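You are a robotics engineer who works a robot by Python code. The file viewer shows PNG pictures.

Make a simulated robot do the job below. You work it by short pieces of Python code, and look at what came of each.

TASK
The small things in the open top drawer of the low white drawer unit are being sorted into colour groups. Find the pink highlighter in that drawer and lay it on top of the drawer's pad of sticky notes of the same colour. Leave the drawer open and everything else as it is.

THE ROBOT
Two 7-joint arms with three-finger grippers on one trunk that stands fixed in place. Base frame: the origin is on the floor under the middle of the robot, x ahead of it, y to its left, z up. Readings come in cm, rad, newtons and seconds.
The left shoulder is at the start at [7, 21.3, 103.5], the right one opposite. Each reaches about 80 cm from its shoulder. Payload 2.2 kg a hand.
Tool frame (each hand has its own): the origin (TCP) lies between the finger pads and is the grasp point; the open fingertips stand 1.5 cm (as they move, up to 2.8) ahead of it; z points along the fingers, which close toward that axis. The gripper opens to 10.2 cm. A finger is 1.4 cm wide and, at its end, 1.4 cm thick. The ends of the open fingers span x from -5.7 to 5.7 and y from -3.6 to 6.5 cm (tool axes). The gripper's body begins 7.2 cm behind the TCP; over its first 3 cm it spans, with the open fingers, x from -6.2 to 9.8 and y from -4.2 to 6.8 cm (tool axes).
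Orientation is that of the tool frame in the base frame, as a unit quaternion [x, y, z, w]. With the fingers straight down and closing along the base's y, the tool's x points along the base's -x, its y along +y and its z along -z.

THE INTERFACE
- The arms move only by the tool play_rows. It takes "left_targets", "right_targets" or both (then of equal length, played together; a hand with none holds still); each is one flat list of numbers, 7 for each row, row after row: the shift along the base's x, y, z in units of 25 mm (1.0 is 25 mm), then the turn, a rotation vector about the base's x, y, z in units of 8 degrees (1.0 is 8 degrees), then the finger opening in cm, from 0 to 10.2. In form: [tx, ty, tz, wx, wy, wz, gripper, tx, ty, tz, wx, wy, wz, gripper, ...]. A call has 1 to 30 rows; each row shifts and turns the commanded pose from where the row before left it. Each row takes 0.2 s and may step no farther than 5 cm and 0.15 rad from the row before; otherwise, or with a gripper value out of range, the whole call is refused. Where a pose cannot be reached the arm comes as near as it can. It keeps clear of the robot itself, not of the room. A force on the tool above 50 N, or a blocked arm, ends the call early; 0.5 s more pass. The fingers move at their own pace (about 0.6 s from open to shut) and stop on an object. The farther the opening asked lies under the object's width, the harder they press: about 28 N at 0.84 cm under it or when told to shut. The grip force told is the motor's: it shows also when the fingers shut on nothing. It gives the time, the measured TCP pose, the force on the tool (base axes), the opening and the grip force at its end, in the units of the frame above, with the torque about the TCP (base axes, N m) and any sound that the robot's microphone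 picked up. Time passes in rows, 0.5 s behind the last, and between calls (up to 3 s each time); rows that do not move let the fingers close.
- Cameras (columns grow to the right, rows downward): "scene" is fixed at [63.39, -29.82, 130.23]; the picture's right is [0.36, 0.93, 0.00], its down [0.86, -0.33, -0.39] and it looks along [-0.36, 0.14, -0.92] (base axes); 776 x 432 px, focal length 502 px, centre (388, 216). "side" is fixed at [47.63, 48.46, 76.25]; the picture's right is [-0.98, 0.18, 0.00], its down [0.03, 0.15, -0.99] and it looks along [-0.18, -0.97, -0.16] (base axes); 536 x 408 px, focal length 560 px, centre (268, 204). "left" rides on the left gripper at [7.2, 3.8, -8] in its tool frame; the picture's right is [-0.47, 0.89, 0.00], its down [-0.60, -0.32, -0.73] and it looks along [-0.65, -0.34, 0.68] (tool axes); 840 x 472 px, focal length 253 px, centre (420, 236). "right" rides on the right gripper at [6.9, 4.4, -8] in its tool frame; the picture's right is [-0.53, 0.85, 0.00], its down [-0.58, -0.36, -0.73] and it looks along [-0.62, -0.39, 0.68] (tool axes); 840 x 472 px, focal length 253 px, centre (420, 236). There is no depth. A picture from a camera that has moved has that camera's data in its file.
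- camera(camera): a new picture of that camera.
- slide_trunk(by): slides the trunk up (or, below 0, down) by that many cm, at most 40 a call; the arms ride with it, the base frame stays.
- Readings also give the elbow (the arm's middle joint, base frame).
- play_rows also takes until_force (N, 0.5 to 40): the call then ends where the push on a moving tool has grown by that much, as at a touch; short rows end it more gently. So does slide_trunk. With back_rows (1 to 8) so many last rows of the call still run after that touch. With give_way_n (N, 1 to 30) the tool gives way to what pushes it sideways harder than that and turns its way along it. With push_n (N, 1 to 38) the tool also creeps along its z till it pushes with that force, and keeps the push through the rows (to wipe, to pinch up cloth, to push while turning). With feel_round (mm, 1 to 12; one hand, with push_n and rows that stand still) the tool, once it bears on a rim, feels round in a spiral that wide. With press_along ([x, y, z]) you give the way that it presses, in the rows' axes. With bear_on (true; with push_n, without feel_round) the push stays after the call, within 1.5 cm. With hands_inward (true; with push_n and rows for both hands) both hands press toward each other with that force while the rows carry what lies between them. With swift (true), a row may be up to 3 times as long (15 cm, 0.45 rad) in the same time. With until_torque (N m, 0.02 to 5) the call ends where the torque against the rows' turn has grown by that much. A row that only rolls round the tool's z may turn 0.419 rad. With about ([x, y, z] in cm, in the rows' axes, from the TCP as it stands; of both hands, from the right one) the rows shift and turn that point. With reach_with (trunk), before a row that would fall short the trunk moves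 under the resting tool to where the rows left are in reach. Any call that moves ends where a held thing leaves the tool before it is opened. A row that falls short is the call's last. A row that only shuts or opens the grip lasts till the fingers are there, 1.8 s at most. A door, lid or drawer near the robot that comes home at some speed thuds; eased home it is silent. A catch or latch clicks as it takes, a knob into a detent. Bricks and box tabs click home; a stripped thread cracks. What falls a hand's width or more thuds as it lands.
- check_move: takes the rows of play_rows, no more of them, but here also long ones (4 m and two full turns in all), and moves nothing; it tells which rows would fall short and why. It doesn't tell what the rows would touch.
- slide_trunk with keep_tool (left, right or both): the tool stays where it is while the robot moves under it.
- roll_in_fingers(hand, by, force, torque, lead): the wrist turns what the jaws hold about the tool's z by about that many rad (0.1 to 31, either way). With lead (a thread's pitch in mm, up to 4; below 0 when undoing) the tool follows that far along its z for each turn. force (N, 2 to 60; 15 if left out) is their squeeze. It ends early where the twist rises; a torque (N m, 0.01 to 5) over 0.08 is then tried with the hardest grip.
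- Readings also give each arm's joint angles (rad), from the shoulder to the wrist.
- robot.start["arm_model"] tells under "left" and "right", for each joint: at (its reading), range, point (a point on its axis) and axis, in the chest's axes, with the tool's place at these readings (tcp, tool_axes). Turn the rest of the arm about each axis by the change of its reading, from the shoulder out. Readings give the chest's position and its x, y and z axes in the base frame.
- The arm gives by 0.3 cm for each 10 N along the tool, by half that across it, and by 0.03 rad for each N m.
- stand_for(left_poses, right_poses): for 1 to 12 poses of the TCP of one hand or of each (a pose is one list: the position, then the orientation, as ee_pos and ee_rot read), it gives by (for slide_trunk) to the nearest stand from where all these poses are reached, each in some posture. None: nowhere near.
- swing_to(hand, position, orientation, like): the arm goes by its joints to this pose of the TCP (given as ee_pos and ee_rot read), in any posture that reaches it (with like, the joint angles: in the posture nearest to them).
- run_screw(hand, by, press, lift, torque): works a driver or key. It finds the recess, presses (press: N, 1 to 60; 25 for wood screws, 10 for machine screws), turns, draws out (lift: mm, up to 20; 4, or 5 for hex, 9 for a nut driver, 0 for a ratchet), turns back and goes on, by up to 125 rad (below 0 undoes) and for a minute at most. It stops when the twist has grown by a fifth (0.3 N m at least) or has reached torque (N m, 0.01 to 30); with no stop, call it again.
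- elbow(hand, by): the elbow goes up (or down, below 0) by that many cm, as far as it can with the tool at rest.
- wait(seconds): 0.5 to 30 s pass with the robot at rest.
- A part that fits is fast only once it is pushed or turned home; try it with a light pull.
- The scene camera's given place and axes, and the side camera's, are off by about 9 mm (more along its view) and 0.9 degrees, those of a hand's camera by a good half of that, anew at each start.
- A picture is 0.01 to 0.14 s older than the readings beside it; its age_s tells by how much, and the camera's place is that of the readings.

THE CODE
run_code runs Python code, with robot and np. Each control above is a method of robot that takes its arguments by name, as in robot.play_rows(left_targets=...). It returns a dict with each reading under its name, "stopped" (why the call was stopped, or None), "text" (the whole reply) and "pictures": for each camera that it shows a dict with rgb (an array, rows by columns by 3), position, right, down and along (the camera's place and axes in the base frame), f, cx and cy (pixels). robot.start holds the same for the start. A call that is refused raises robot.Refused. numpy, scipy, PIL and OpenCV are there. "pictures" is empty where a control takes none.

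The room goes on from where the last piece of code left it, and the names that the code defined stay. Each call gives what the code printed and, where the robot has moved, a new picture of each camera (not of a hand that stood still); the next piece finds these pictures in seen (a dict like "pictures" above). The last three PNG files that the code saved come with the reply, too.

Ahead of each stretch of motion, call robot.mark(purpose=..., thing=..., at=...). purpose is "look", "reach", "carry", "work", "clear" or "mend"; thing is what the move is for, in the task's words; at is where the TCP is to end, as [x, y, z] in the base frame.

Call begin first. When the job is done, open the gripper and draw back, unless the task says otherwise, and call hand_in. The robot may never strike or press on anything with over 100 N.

Request:
begin()

```text
The code runs in /workdir/runs/start0.
time: 0.0
left_ee_pos: [34.85, -1.11, 76.55]
left_ee_rot: [0.0, 1.0, 0.0, 0.0]
left_ft_force: [-0.5, 0.3, 0.2]
left_moment: [0.01, 0.02, 0.02]
left_width: 10.03
left_grip_force: 0.0
left_joint angles: [0.963, 0.195, -1.176, 1.995, 1.087, -2.011, 1.569]
left_elbow: [32.76, 24.49, 87.28]
right_ee_pos: [23.96, -33.7, 70.9]
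right_ee_rot: [0.001, 1.0, 0.0, 0.0]
right_ft_force: [0.3, 0.5, -0.7]
right_moment: [0.03, -0.04, 0.04]
right_width: 9.98
right_grip_force: 0.1
right_joint angles: [-0.253, 1.887, -0.487, 2.499, 1.114, -0.888, 1.052]
right_elbow: [11.7, -50.57, 110.63]
trunk travel left (down, up): [-57.3, 36.7]
chest position: [0.05, 0.04, 103.61]
chest axes: [[1.0, -0.0004, 0.0], [0.0004, 1.0, 0.0], [0.0, 0.0, 1.0]]
at 0 s; pictures: scene, right, left, side
```

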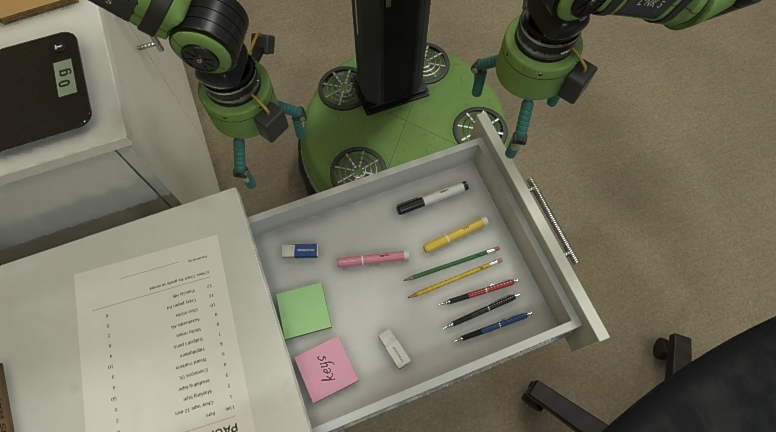

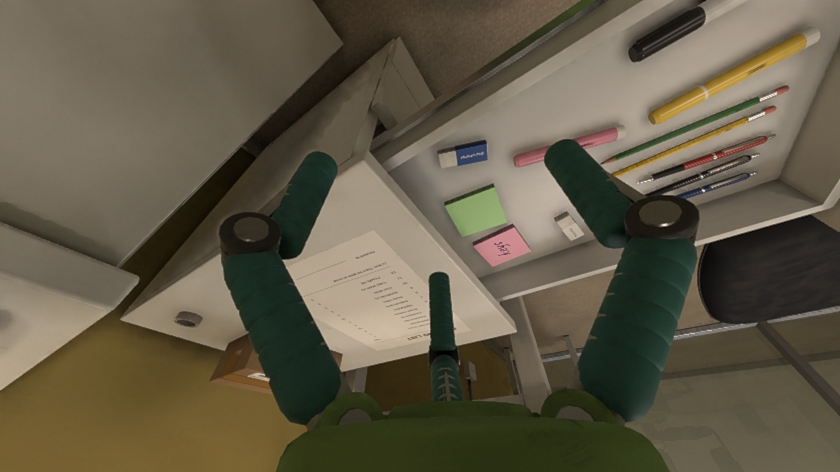

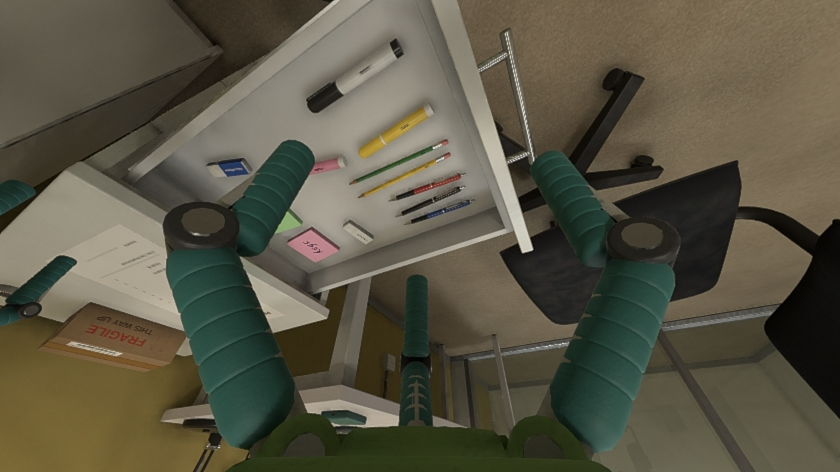

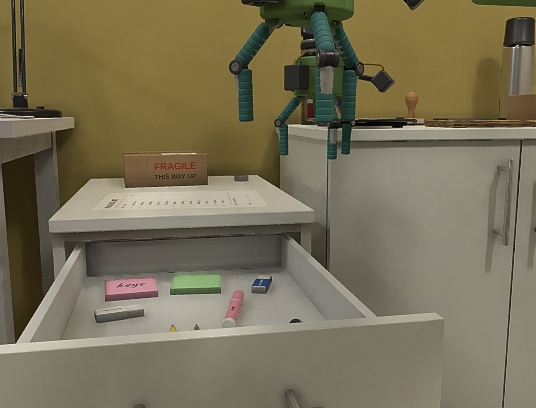

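```python
from PIL import Image
import cv2
S=robot.start
print(S.keys())
P=S['pictures']
for k,v in P.items():
    print(k,{a:(b if a!='rgb' else b.shape) for a,b in v.items()})
print(S['arm_model'])
def crop(p,box,scale,name):
    im=Image.fromarray(np.asarray(p['rgb']).astype(np.uint8)).crop(box)
    im=im.resize((im.width*scale,im.height*scale),Image.BICUBIC); im.save(name)
crop(P['scene'],(250,200,450,420),5,'a.png')
crop(P['right'],(420,100,660,290),5,'b.png')
crop(P['side'],(70,230,330,350),5,'c.png')
```

```text
dict_keys(['stopped', 'text', 'time', 'left_ee_pos', 'left_ee_rot', 'left_ft_force', 'left_moment', 'left_width', 'left_grip_force', 'left_joint angles', 'left_elbow', 'right_ee_pos', 'right_ee_rot', 'right_ft_force', 'right_moment', 'right_width', 'right_grip_force', 'right_joint angles', 'right_elbow', 'trunk travel left (down, up)', 'chest position', 'chest axes', 'pictures', 'arm_model'])
scene {'position': array([ 63.39, -29.82, 130.23]), 'right': array([0.3616, 0.9323, 0.    ]), 'down': array([ 0.8588, -0.3331, -0.3892]), 'along': array([-0.3629,  0.1408, -0.9211]), 'f': 502.0, 'cx': 388.0, 'cy': 216.0, 'age_s': 0.056, 'rgb': (432, 776, 3)}
right {'position': array([ 17.19, -29.4 ,  78.92]), 'right': array([5.340e-01, 8.455e-01, 5.000e-04]), 'down': array([ 0.5769, -0.3647,  0.7309]), 'along': array([ 0.6182, -0.3899, -0.6825]), 'f': 253.3, 'cx': 420.0, 'cy': 236.0, 'age_s': 0.05, 'rgb': (472, 840, 3)}
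left {'position': array([27.87,  2.58, 84.39]), 'right': array([4.658e-01, 8.848e-01, 5.000e-04]), 'down': array([ 0.605 , -0.3189,  0.7296]), 'along': array([ 0.6457, -0.3396, -0.6839]), 'f': 253.3, 'cx': 420.0, 'cy': 236.0, 'age_s': 0.043, 'rgb': (472, 840, 3)}
side {'position': array([47.63, 48.46, 76.25]), 'right': array([-0.983 ,  0.1836,  0.    ]), 'down': array([ 0.0288,  0.1542, -0.9876]), 'along': array([-0.1813, -0.9708, -0.1569]), 'f': 560.5, 'cx': 268.0, 'cy': 204.0, 'age_s': 0.093, 'rgb': (408, 536, 3)}
{'left': {'at': [0.96395, 0.19495, -1.17688, 1.99439, 1.08647, -2.0101, 1.56905], 'range': [[-1.15192, 2.96706], [-0.40143, 2.56563], [-2.56563, 2.56563], [0.03491, 2.51327], [-2.86234, 2.86234], [-2.00713, 2.00713], [-3.00197, 3.00197]], 'point': [[7.0, 14.62, 0.0], [7.0, 21.33, 0.0], [14.29, 23.08, -5.06], [32.36, 24.57, -16.26], [34.92, 15.94, -13.69], [34.96, -1.2, -5.65], [34.96, -1.2, -11.15]], 'axis': [[0.0, -1.0, 0.0], [0.5702, 0.0, 0.8215], [-0.8059, -0.1937, 0.5594], [-0.4655, -0.3766, -0.801], [-0.0022, 0.9054, -0.4245], [-1.0, -0.002, 0.0008], [0.0008, -0.0009, 1.0]], 'slides': [False, False, False, False, False, False, False], 'tcp': [34.94, -1.19, -27.0], 'tool_axes': [[-1.0, -0.0002, 0.0008], [-0.0002, 1.0, 0.0009], [-0.0008, 0.0009, -1.0]]}, 'right': {'at': [-0.25255, 1.88722, -0.48747, 2.49966, 1.11422, -0.88767, 1.05261], 'range': [[-1.15192, 2.96706], [-0.40143, 2.56563], [-2.56563, 2.56563], [0.03491, 2.51327], [-2.86234, 2.86234], [-2.00713, 2.00713], [-3.00197, 3.00197]], 'point': [[7.0, -14.62, 0.0], [7.0, -21.33, 0.0], [7.7, -29.93, 2.73], [11.49, -50.41, 7.21], [16.75, -46.38, 0.6], [24.0, -33.62, -11.35], [24.0, -33.62, -16.85]], 'axis': [[0.0, -1.0, 0.0], [-0.9683, 0.0, 0.25], [0.0778, -0.9504, 0.3013], [0.6633, 0.2749, 0.696], [0.3833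, 0.6739, -0.6316], [0.8693, -0.4943, 0.0001], [-0.0001, -0.0004, -1.0]], 'slides': [False, False, False, False, False, False, False], 'tcp': [24.0, -33.63, -32.7], 'tool_axes': [[-1.0, -0.0011, 0.0001], [-0.0011, 1.0, -0.0004], [-0.0001, -0.0004, -1.0]]}}
at 0 s; pictures: a.png, b.png, c.png
```

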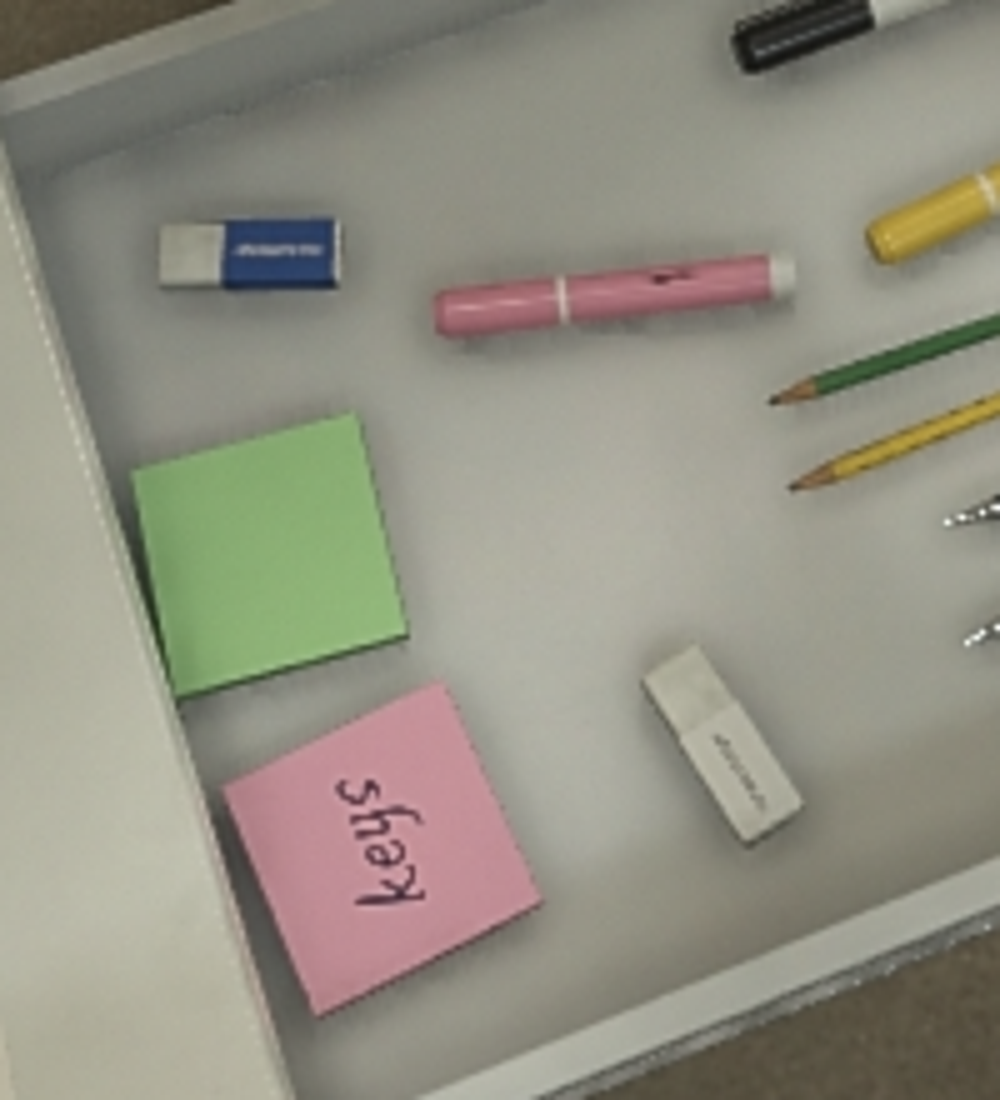

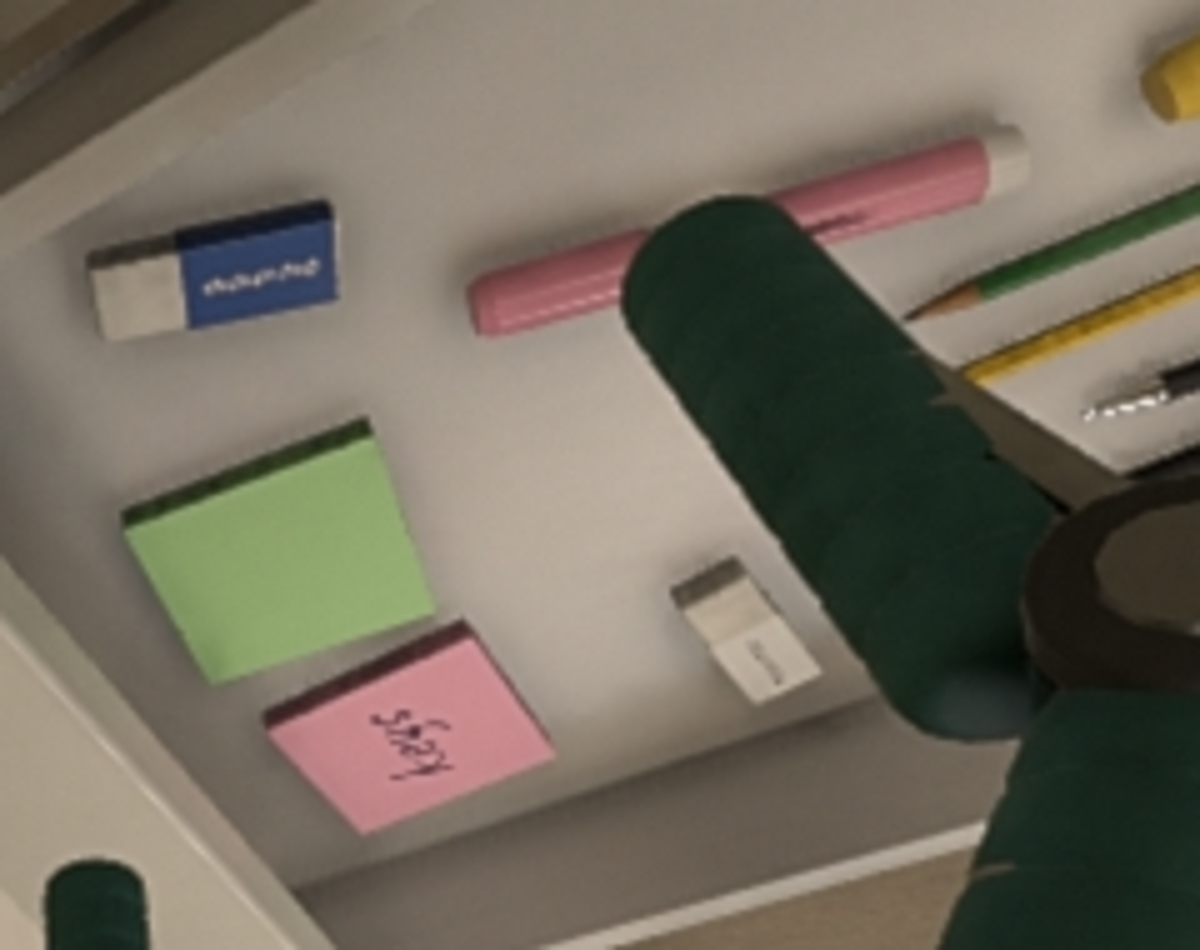

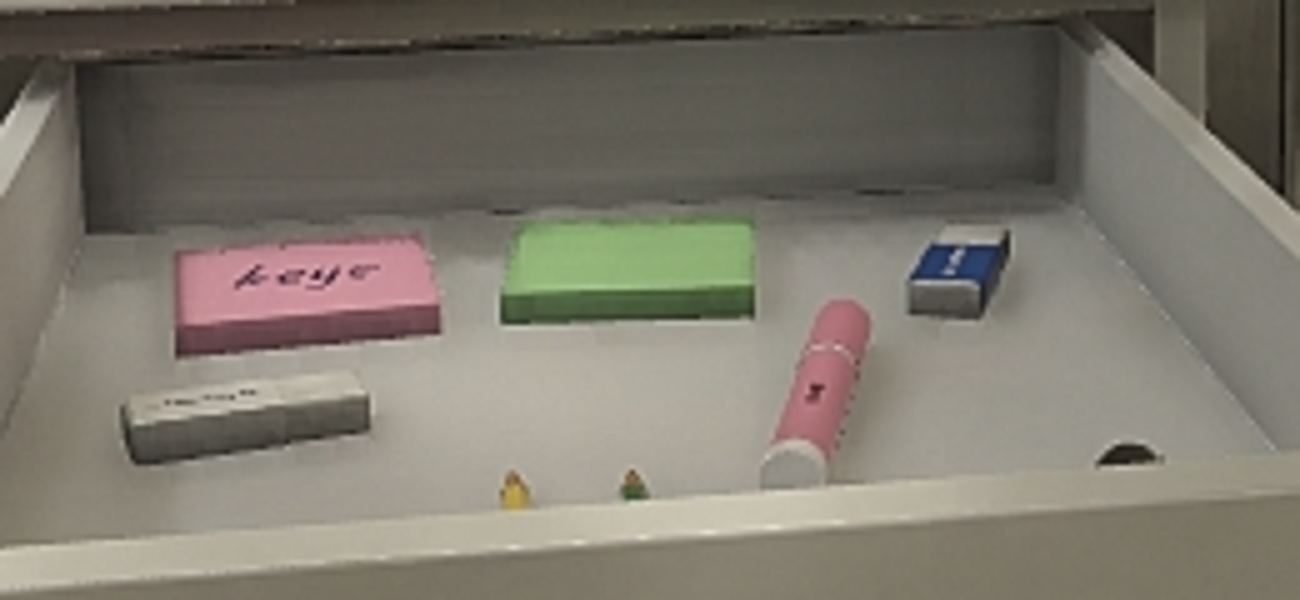

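```python
crop(P['left'],(190,120,430,300),5,'a.png')
crop(P['scene'],(200,90,640,432),3,'b.png')
crop(P['side'],(0,160,470,408),3,'c.png')
```

```text
at 0 s; pictures: a.png, b.png, c.png
```

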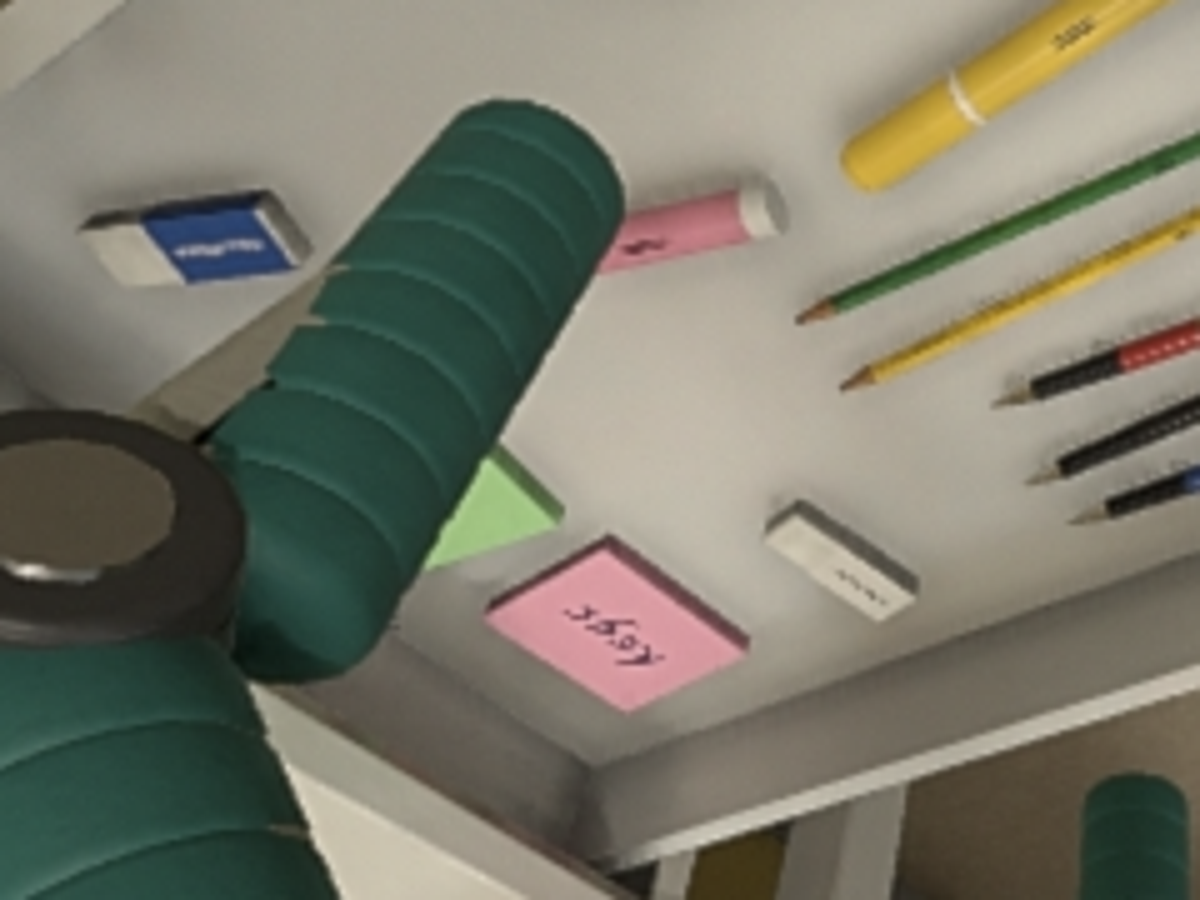

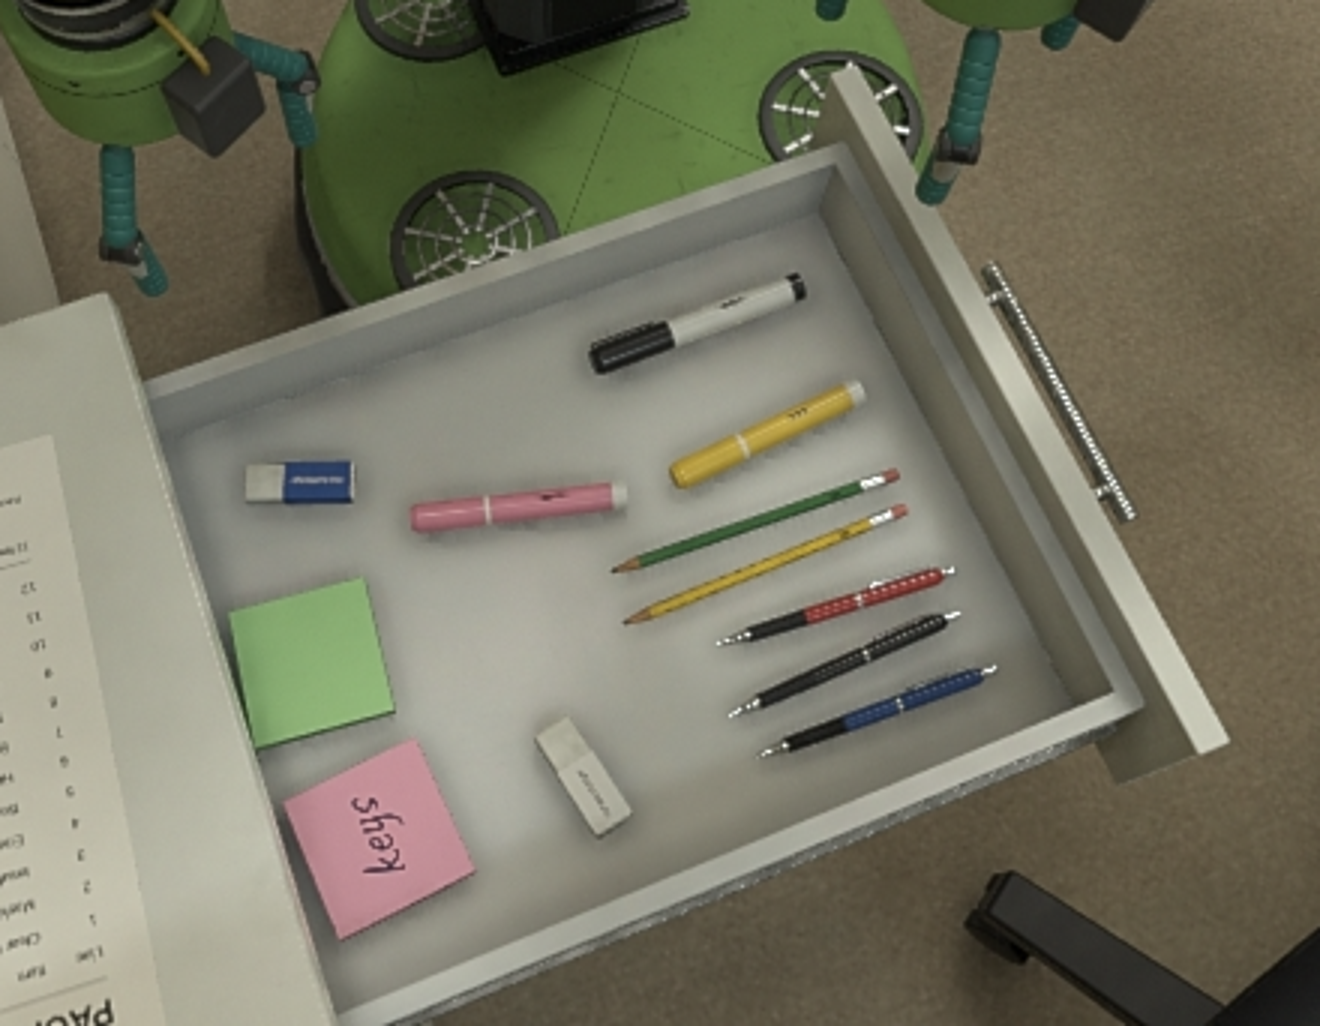

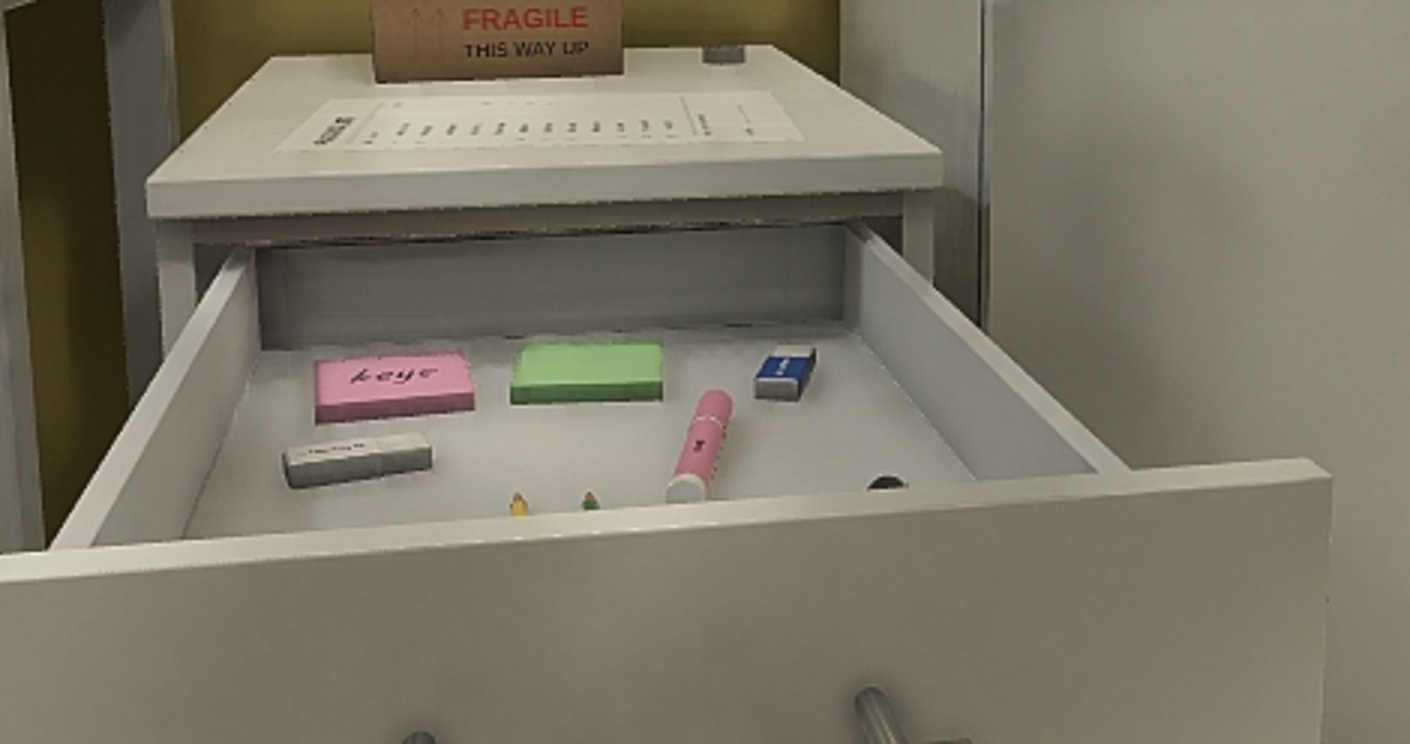

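```python
from scipy.optimize import least_squares
from scipy.spatial.transform import Rotation as R
off={'scene':(250,200,5),'right':(420,100,5),'left':(190,120,5),'side':(70,230,5)}
def c(cam,u,v):
    o=off[cam]; return (o[0]+u/o[2],o[1]+v/o[2])
raw={
'pA':dict(scene=(223,790),right=(268,730),left=(486,617),side=(423,236)),
'pB':dict(scene=(442,682),right=(471,635),left=(609,547),side=(440,303)),
'pC':dict(scene=(542,900),right=(556,755),left=(748,652),side=(176,326)),
'pD':dict(scene=(317,1015),right=(365,834),left=(628,713),side=(175,251)),
'gA':dict(scene=(133,472),right=(126,528),side=(752,220)),
'gB':dict(scene=(356,412),right=(371,435),side=(755,283)),
'gC':dict(scene=(407,634),right=(435,610),left=(559,523),side=(502,292)),
'gD':dict(scene=(175,697),right=(217,685),side=(523,222)),
'gtip':dict(scene=(770,402),right=(905,320),left=(796,322),side=(632,470)),
'ytip':dict(scene=(790,489),left=(840,388),side=(513,471)),
'hWhite':dict(scene=(795,275),right=(1024,157),left=(772,208),side=(792,470)),
'hCap':dict(scene=(435,315),right=(473,305),side=(843,322)),
}
obs={k:{cam:c(cam,*uv) for cam,uv in d.items()} for k,d in raw.items()}
obs['topN']=dict(scene=(200+107/3,90+293/3),right=(366,157),side=(940/3,160+152/3))
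obs['topF']=dict(right=(516,332),left=(328,319),side=(147/3,160+182/3))
obs['frontF']=dict(scene=(200+1228/3,90+741/3),left=(533,250))
obs['frontN']=dict(scene=(200+855/3,90+66/3),side=(1330/3,160+477/3))
def proj(p,X,d=np.zeros(6)):
    Rm=R.from_rotvec(d[3:]).as_matrix()
    v=np.asarray(X)-(p['position']+d[:3])
    z=v@(Rm@p['along'])
    return np.stack([p['cx']+p['f']*(v@(Rm@p['right']))/z,p['cy']+p['f']*(v@(Rm@p['down']))/z],-1)
def ray(p,uv,d=np.zeros(6)):
    v=p['along']+p['right']*(uv[0]-p['cx'])/p['f']+p['down']*(uv[1]-p['cy'])/p['f']
    v=R.from_rotvec(d[3:]).apply(v)
    return p['position']+d[:3],v/np.linalg.norm(v)
def tri(rs):
    A=np.zeros((3,3));b=np.zeros(3)
    for o,v in rs:
        M=np.eye(3)-np.outer(v,v);A+=M;b+=M@o
    return np.linalg.solve(A,b)
def onz(p,uv,z,d=np.zeros(6)):
    o,v=ray(p,uv,d);return o+v*(z-o[2])/v[2]
names=list(obs);cams=['scene','side','left','right']
X0=np.array([tri([ray(P[cm],uv) for cm,uv in obs[n].items()]) for n in names])
def res(x):
    D=x[:24].reshape(4,6);X=x[24:].reshape(-1,3);r=[]
    for i,n in enumerate(names):
        for cm,uv in obs[n].items():
            r+=list((proj(P[cm],X[i],D[cams.index(cm)])-uv)/(0.5 if n[0] in 'pgy' else 1.5))
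    for j in range(4):
        s=1 if j<2 else .55
        r+=list(D[j,:3]/(0.55*s))+list(D[j,3:]/(0.009*s))
    return np.array(r)
sol=least_squares(res,np.r_[np.zeros(24),X0.ravel()])
D=dict(zip(cams,sol.x[:24].reshape(4,6)));X=dict(zip(names,sol.x[24:].reshape(-1,3)))
np.set_printoptions(precision=2,suppress=True)
for i,n in enumerate(names):print(n,X0[i],X[n],[ (cm,(proj(P[cm],X[n],D[cm])-uv).round(1).tolist()) for cm,uv in obs[n].items()])
for k in D:print(k,D[k][:3],np.degrees(D[k][3:]))
```

```text
pA [ 49.32 -39.21  50.81] [ 49.73 -39.28  50.39] [('scene', [0.0, -0.3]), ('right', [-0.2, -0.2]), ('left', [-0.0, -0.0]), ('side', [-0.6, -0.1])]
pB [ 48.67 -31.94  50.77] [ 49.07 -31.95  50.39] [('scene', [0.0, -0.2]), ('right', [0.1, 0.2]), ('left', [-0.3, 0.3]), ('side', [-0.0, 0.4])]
pC [ 55.95 -31.25  50.82] [ 56.38 -31.24  50.48] [('scene', [0.0, 0.3]), ('right', [0.1, -0.1]), ('left', [0.1, 0.2]), ('side', [0.3, 0.0])]
pD [ 56.64 -38.52  50.94] [ 57.07 -38.56  50.58] [('scene', [0.1, 0.3]), ('right', [-0.1, -0.0]), ('left', [0.2, -0.1]), ('side', [0.4, -0.2])]
gA [ 38.86 -39.09  51.04] [ 39.23 -39.11  50.34] [('scene', [0.1, 0.2]), ('right', [-0.0, -0.2]), ('side', [0.1, -0.2])]
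gB [ 39.5  -31.92  51.13] [ 39.88 -31.84  50.48] [('scene', [-0.5, 0.0]), ('right', [0.4, 0.0]), ('side', [0.0, 0.1])]
gC [ 46.86 -32.52  50.85] [ 47.27 -32.53  50.45] [('scene', [-0.3, -0.1]), ('right', [0.1, -0.1]), ('left', [0.1, 0.4]), ('side', [0.1, 0.2])]
gD [ 46.17 -39.77  51.14] [ 46.57 -39.79  50.52] [('scene', [0.4, -0.2]), ('right', [-0.6, -0.1]), ('side', [-0.4, -0.2])]
gtip [ 43.92 -19.13  50.32] [ 44.3  -19.02  49.93] [('scene', [-0.2, 0.2]), ('right', [0.1, 0.1]), ('left', [-0.0, -0.4]), ('side', [-0.1, -0.1])]
ytip [ 46.79 -19.57  50.26] [ 47.21 -19.46  49.95] [('scene', [-0.0, 0.0]), ('left', [0.1, -0.0]), ('side', [0.0, -0.0])]
hWhite [ 40.2  -16.77  50.9 ] [ 40.53 -16.59  50.53] [('scene', [0.1, -1.0]), ('right', [-0.4, 0.6]), ('left', [0.6, -0.1]), ('side', [0.1, 0.1])]
hCap [ 37.29 -28.46  50.92] [ 37.66 -28.31  50.26] [('scene', [-0.0, 0.2]), ('right', [0.1, 0.3]), ('side', [0.5, 0.2])]
topN [ 23.58 -38.94  60.84] [ 23.74 -38.99  59.98] [('scene', [1.3, -0.2]), ('right', [-0.6, 0.8]), ('side', [0.8, 0.8])]
topF [ 64.63 -38.92  60.41] [ 64.86 -39.1   60.18] [('right', [0.0, 0.1]), ('left', [-0.2, -0.6]), ('side', [-0.2, -0.3])]
frontF [63.7   3.88 58.25] [64.32  4.14 58.07] [('scene', [0.6, -0.2]), ('left', [-0.7, -0.1])]
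frontN [23.01  3.65 58.01] [23.47  3.99 57.54] [('scene', [-0.0, -0.1]), ('side', [-0.0, 0.0])]
scene [ 0.25  0.13 -0.1 ] [ 0.17 -0.4   0.17]
side [-0.03 -0.22 -0.43] [ 0.09 -0.38 -0.01]
left [0.1  0.06 0.06] [-0.12 -0.06  0.17]
right [-0.16 -0.03  0.1 ] [ 0.21  0.16 -0.2 ]
at 0 s; pictures: none, as the robot has not moved
```

```python
def Rt(a):  # fingers down, tool x at base azimuth a (deg)
    return R.from_euler('z',a-180,degrees=True)*R.from_quat([0,1,0,0])
def pose(p,a): return list(map(float,p))+list(map(float,Rt(a).as_quat()))
def rows_from(p0,R0,pts):
    out=[];p=np.array(p0,float);Rp=R0
    for q,Rq,g in pts:
        q=np.array(q,float)
        out+=list((q-p)/2.5)+list(np.degrees((Rq*Rp.inv()).as_rotvec())/8)+[g]
        p=q;Rp=Rq
    return [float(v) for v in out]
for z in (50.3,):
    a=onz(P['scene'],obs['hCap']['scene'],z,D['scene']);b=onz(P['scene'],obs['hWhite']['scene'],z,D['scene'])
    print(a,b,(a+b)/2,np.linalg.norm(a-b),np.degrees(np.arctan2(*(b-a)[[1,0]])))
# pad thickness and drawer bounds
for n,uv in (('pB',(440,333)),('pC',(176,357)),('gB',(755,316)),('gC',(502,323))):
    o,v=ray(P['side'],c('side',*uv),D['side']);t=(X[n][1]-o[1])/v[1];print(n,o+t*v)
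print('back corner',onz(P['left'],c('left',592,770),49.5,D['left']),onz(P['right'],c('right',295,890),49.5,D['right']),onz(P['right'],c('right',860,697),49.5,D['right']))
print(robot.stand_for(right_poses=[pose((38.8,-21.6,52.5),76),pose((53.1,-34.2,53.4),56),pose((53.1,-31,58),56)])['text'])
p0=np.array(S['right_ee_pos']);R0=R.from_quat(S['right_ee_rot'])
print(robot.check_move(right_targets=rows_from(p0,R0,[((38.8,-21.6,60),Rt(76),6.5),((38.8,-21.6,52.5),Rt(76),6.5),((38.8,-21.6,57),Rt(76),6.5),((53.1,-32,57),Rt(56),6.5),((53.1,-34.2,53.4),Rt(56),6.5)]))['text'])
```

```text
[ 37.65 -28.3   50.3 ] [ 40.62 -16.63  50.3 ] [ 39.13 -22.47  50.3 ] 12.037653509225564 75.70871333906403
pB [ 49.1  -31.95  49.54]
pC [ 56.47 -31.24  49.56]
gB [ 39.91 -31.84  49.48]
gC [ 47.31 -32.53  49.53]
back corner [ 60.58 -44.8   49.5 ] [ 60.75 -42.72  49.5 ] [ 60.25 -21.62  49.5 ]
by: -20.0
every row is in reach
at 0 s; pictures: scene, side
```

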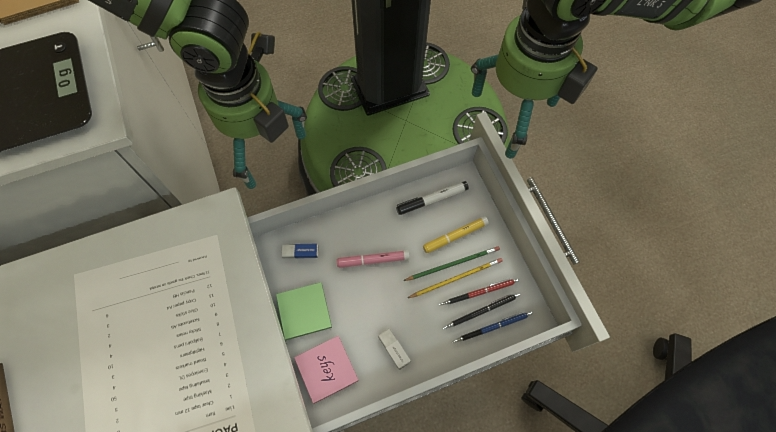

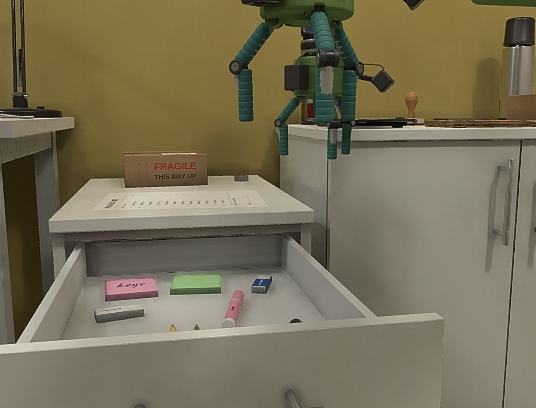

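```python
print(robot.check_move(right_targets=rows_from(p0,R0,[((38.8,-21.6,60),Rt(74),6.5),((38.8,-21.6,52),Rt(74),6.5),((38.8,-21.6,57),Rt(74),6.5),((53.1,-32,57),Rt(56),6.5),((53.6,-35,52.8),Rt(56),6.5),((54.6,-35,52.8),Rt(56),6.5),((56,-35,52.8),Rt(56),6.5)]))['text'])
def ease(n): 
    t=np.arange(1,n+1)/n; return t*t*(3-2*t)
def trap(n,k=2):
    w=np.minimum(np.minimum(np.arange(1,n+1),np.arange(n,0,-1)),k+1).astype(float); return np.cumsum(w)/w.sum()
pre=np.array([38.75,-21.7,58.5])
ctrl=np.array([37.5,-22.7,69.0])
s=trap(16,2)
pts=[((1-t)**2*p0+2*t*(1-t)*ctrl+t*t*pre,Rt(180+(76-180)*t),10+(6.5-10)*min(1,t*1.3)) for t in s]
rows=rows_from(p0,R0,pts);print(np.array(rows).reshape(-1,7))
print(robot.check_move(right_targets=rows)['text'])
```

```text
right hand would fall short: row 7 (row 7: the arm is stretched; short by 0.6 cm and 0.0 rad; the last pose is in reach with the trunk moved by -15.0 cm; with reach_with the robot looks for a place from which the rows are in reach)
[[ 0.26  0.21 -0.04  0.    0.   -0.3   9.89]
 [ 0.49  0.4  -0.09  0.    0.   -0.62  9.68]
 [ 0.7   0.57 -0.16  0.    0.   -0.93  9.35]
 [ 0.65  0.53 -0.2   0.    0.   -0.93  9.03]
 [ 0.6   0.49 -0.23  0.    0.   -0.93  8.7 ]
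 [ 0.55  0.44 -0.27  0.    0.   -0.93  8.38]
 [ 0.5   0.4  -0.3   0.    0.   -0.93  8.05]
 [ 0.45  0.36 -0.34  0.    0.   -0.93  7.72]
 [ 0.4   0.32 -0.37  0.    0.   -0.93  7.4 ]
 [ 0.35  0.28 -0.41  0.    0.   -0.93  7.07]
 [ 0.3   0.24 -0.44  0.    0.   -0.93  6.75]
 [ 0.25  0.2  -0.48  0.    0.   -0.93  6.5 ]
 [ 0.2   0.16 -0.51  0.    0.   -0.93  6.5 ]
 [ 0.15  0.12 -0.55  0.    0.   -0.93  6.5 ]
 [ 0.07  0.06 -0.38  0.    0.   -0.62  6.5 ]
 [ 0.03  0.02 -0.2   0.    0.   -0.31  6.5 ]]
every row is in reach
at 0 s; pictures: scene, side
```

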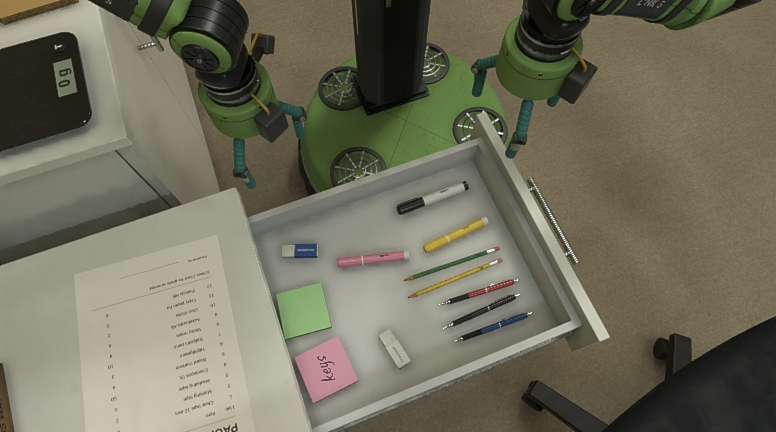

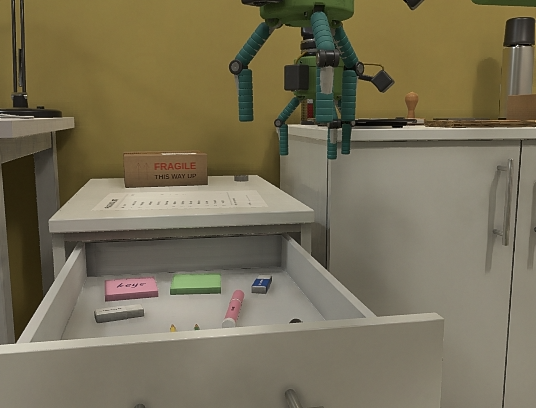

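```python
robot.mark(purpose="reach",thing="pink highlighter",at=[38.75,-21.7,52.5])
r=robot.play_rows(right_targets=rows);print(r['text'])
cmd_p=pre.copy();cmd_R=Rt(76)
```

```text
time: 3.9
left_ee_pos: [34.85, -1.11, 76.55]
left_ee_rot: [0.0, 1.0, 0.0, 0.0]
left_ft_force: [0.6, 1.1, -0.1]
left_moment: [0.0, 0.03, 0.03]
left_width: 10.03
left_grip_force: 0.2
left_joint angles: [0.963, 0.195, -1.178, 1.993, 1.086, -2.009, 1.569]
left_elbow: [32.76, 24.49, 87.28]
right_ee_pos: [38.93, -21.74, 58.41]
right_ee_rot: [0.787, 0.617, -0.001, 0.0]
right_ft_force: [0.1, 0.4, -0.3]
right_moment: [-0.01, 0.0, 0.0]
right_width: 6.2
right_grip_force: 0.0
right_joint angles: [0.18, 0.515, -0.478, 1.841, 0.546, -1.742, 2.361]
right_elbow: [14.2, -35.21, 77.56]
right joints allow a turn about the tool's z of: [1.396, -5.934]
trunk travel left (down, up): [-57.3, 36.7]
chest position: [0.05, 0.04, 103.65]
chest axes: [[1.0, 0.0, 0.0], [0.0, 1.0, 0.0], [0.0, 0.0, 1.0]]
at 4 s; pictures: scene, right, side
```

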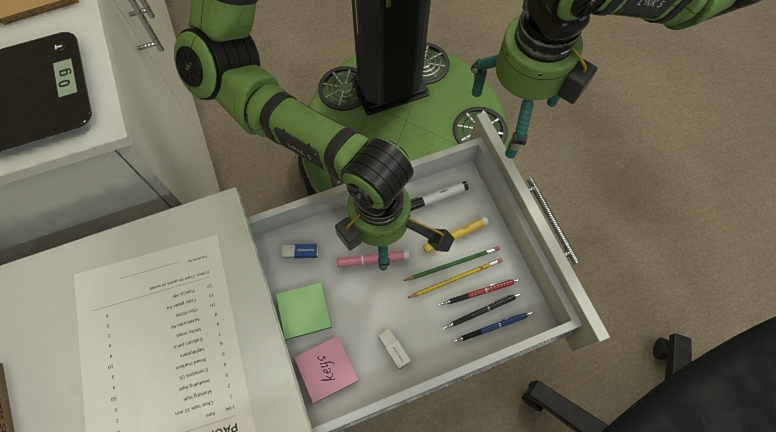

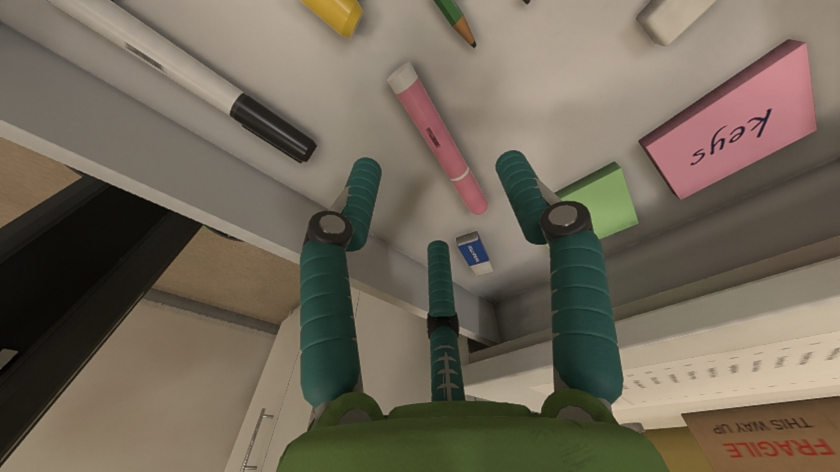

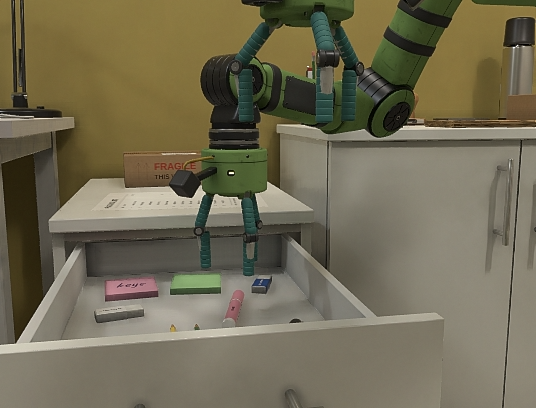

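```python
Q=dict(seen)
print({a:b for a,b in Q['right'].items() if a!='rgb'})
crop(Q['right'],(330,0,840,300),3,'a.png')
crop(Q['side'],(150,120,320,340),5,'b.png')
crop(P['side'],(220,0,420,180),6,'c.png')
```

```text
{'position': array([ 44.64, -16.15,  66.47]), 'right': array([ 0.69, -0.72, -0.  ]), 'down': array([-0.49, -0.47,  0.73]), 'along': array([-0.53, -0.51, -0.68]), 'f': 253.3, 'cx': 420.0, 'cy': 236.0, 'age_s': 0.033}
at 4 s; pictures: a.png, b.png, c.png
```

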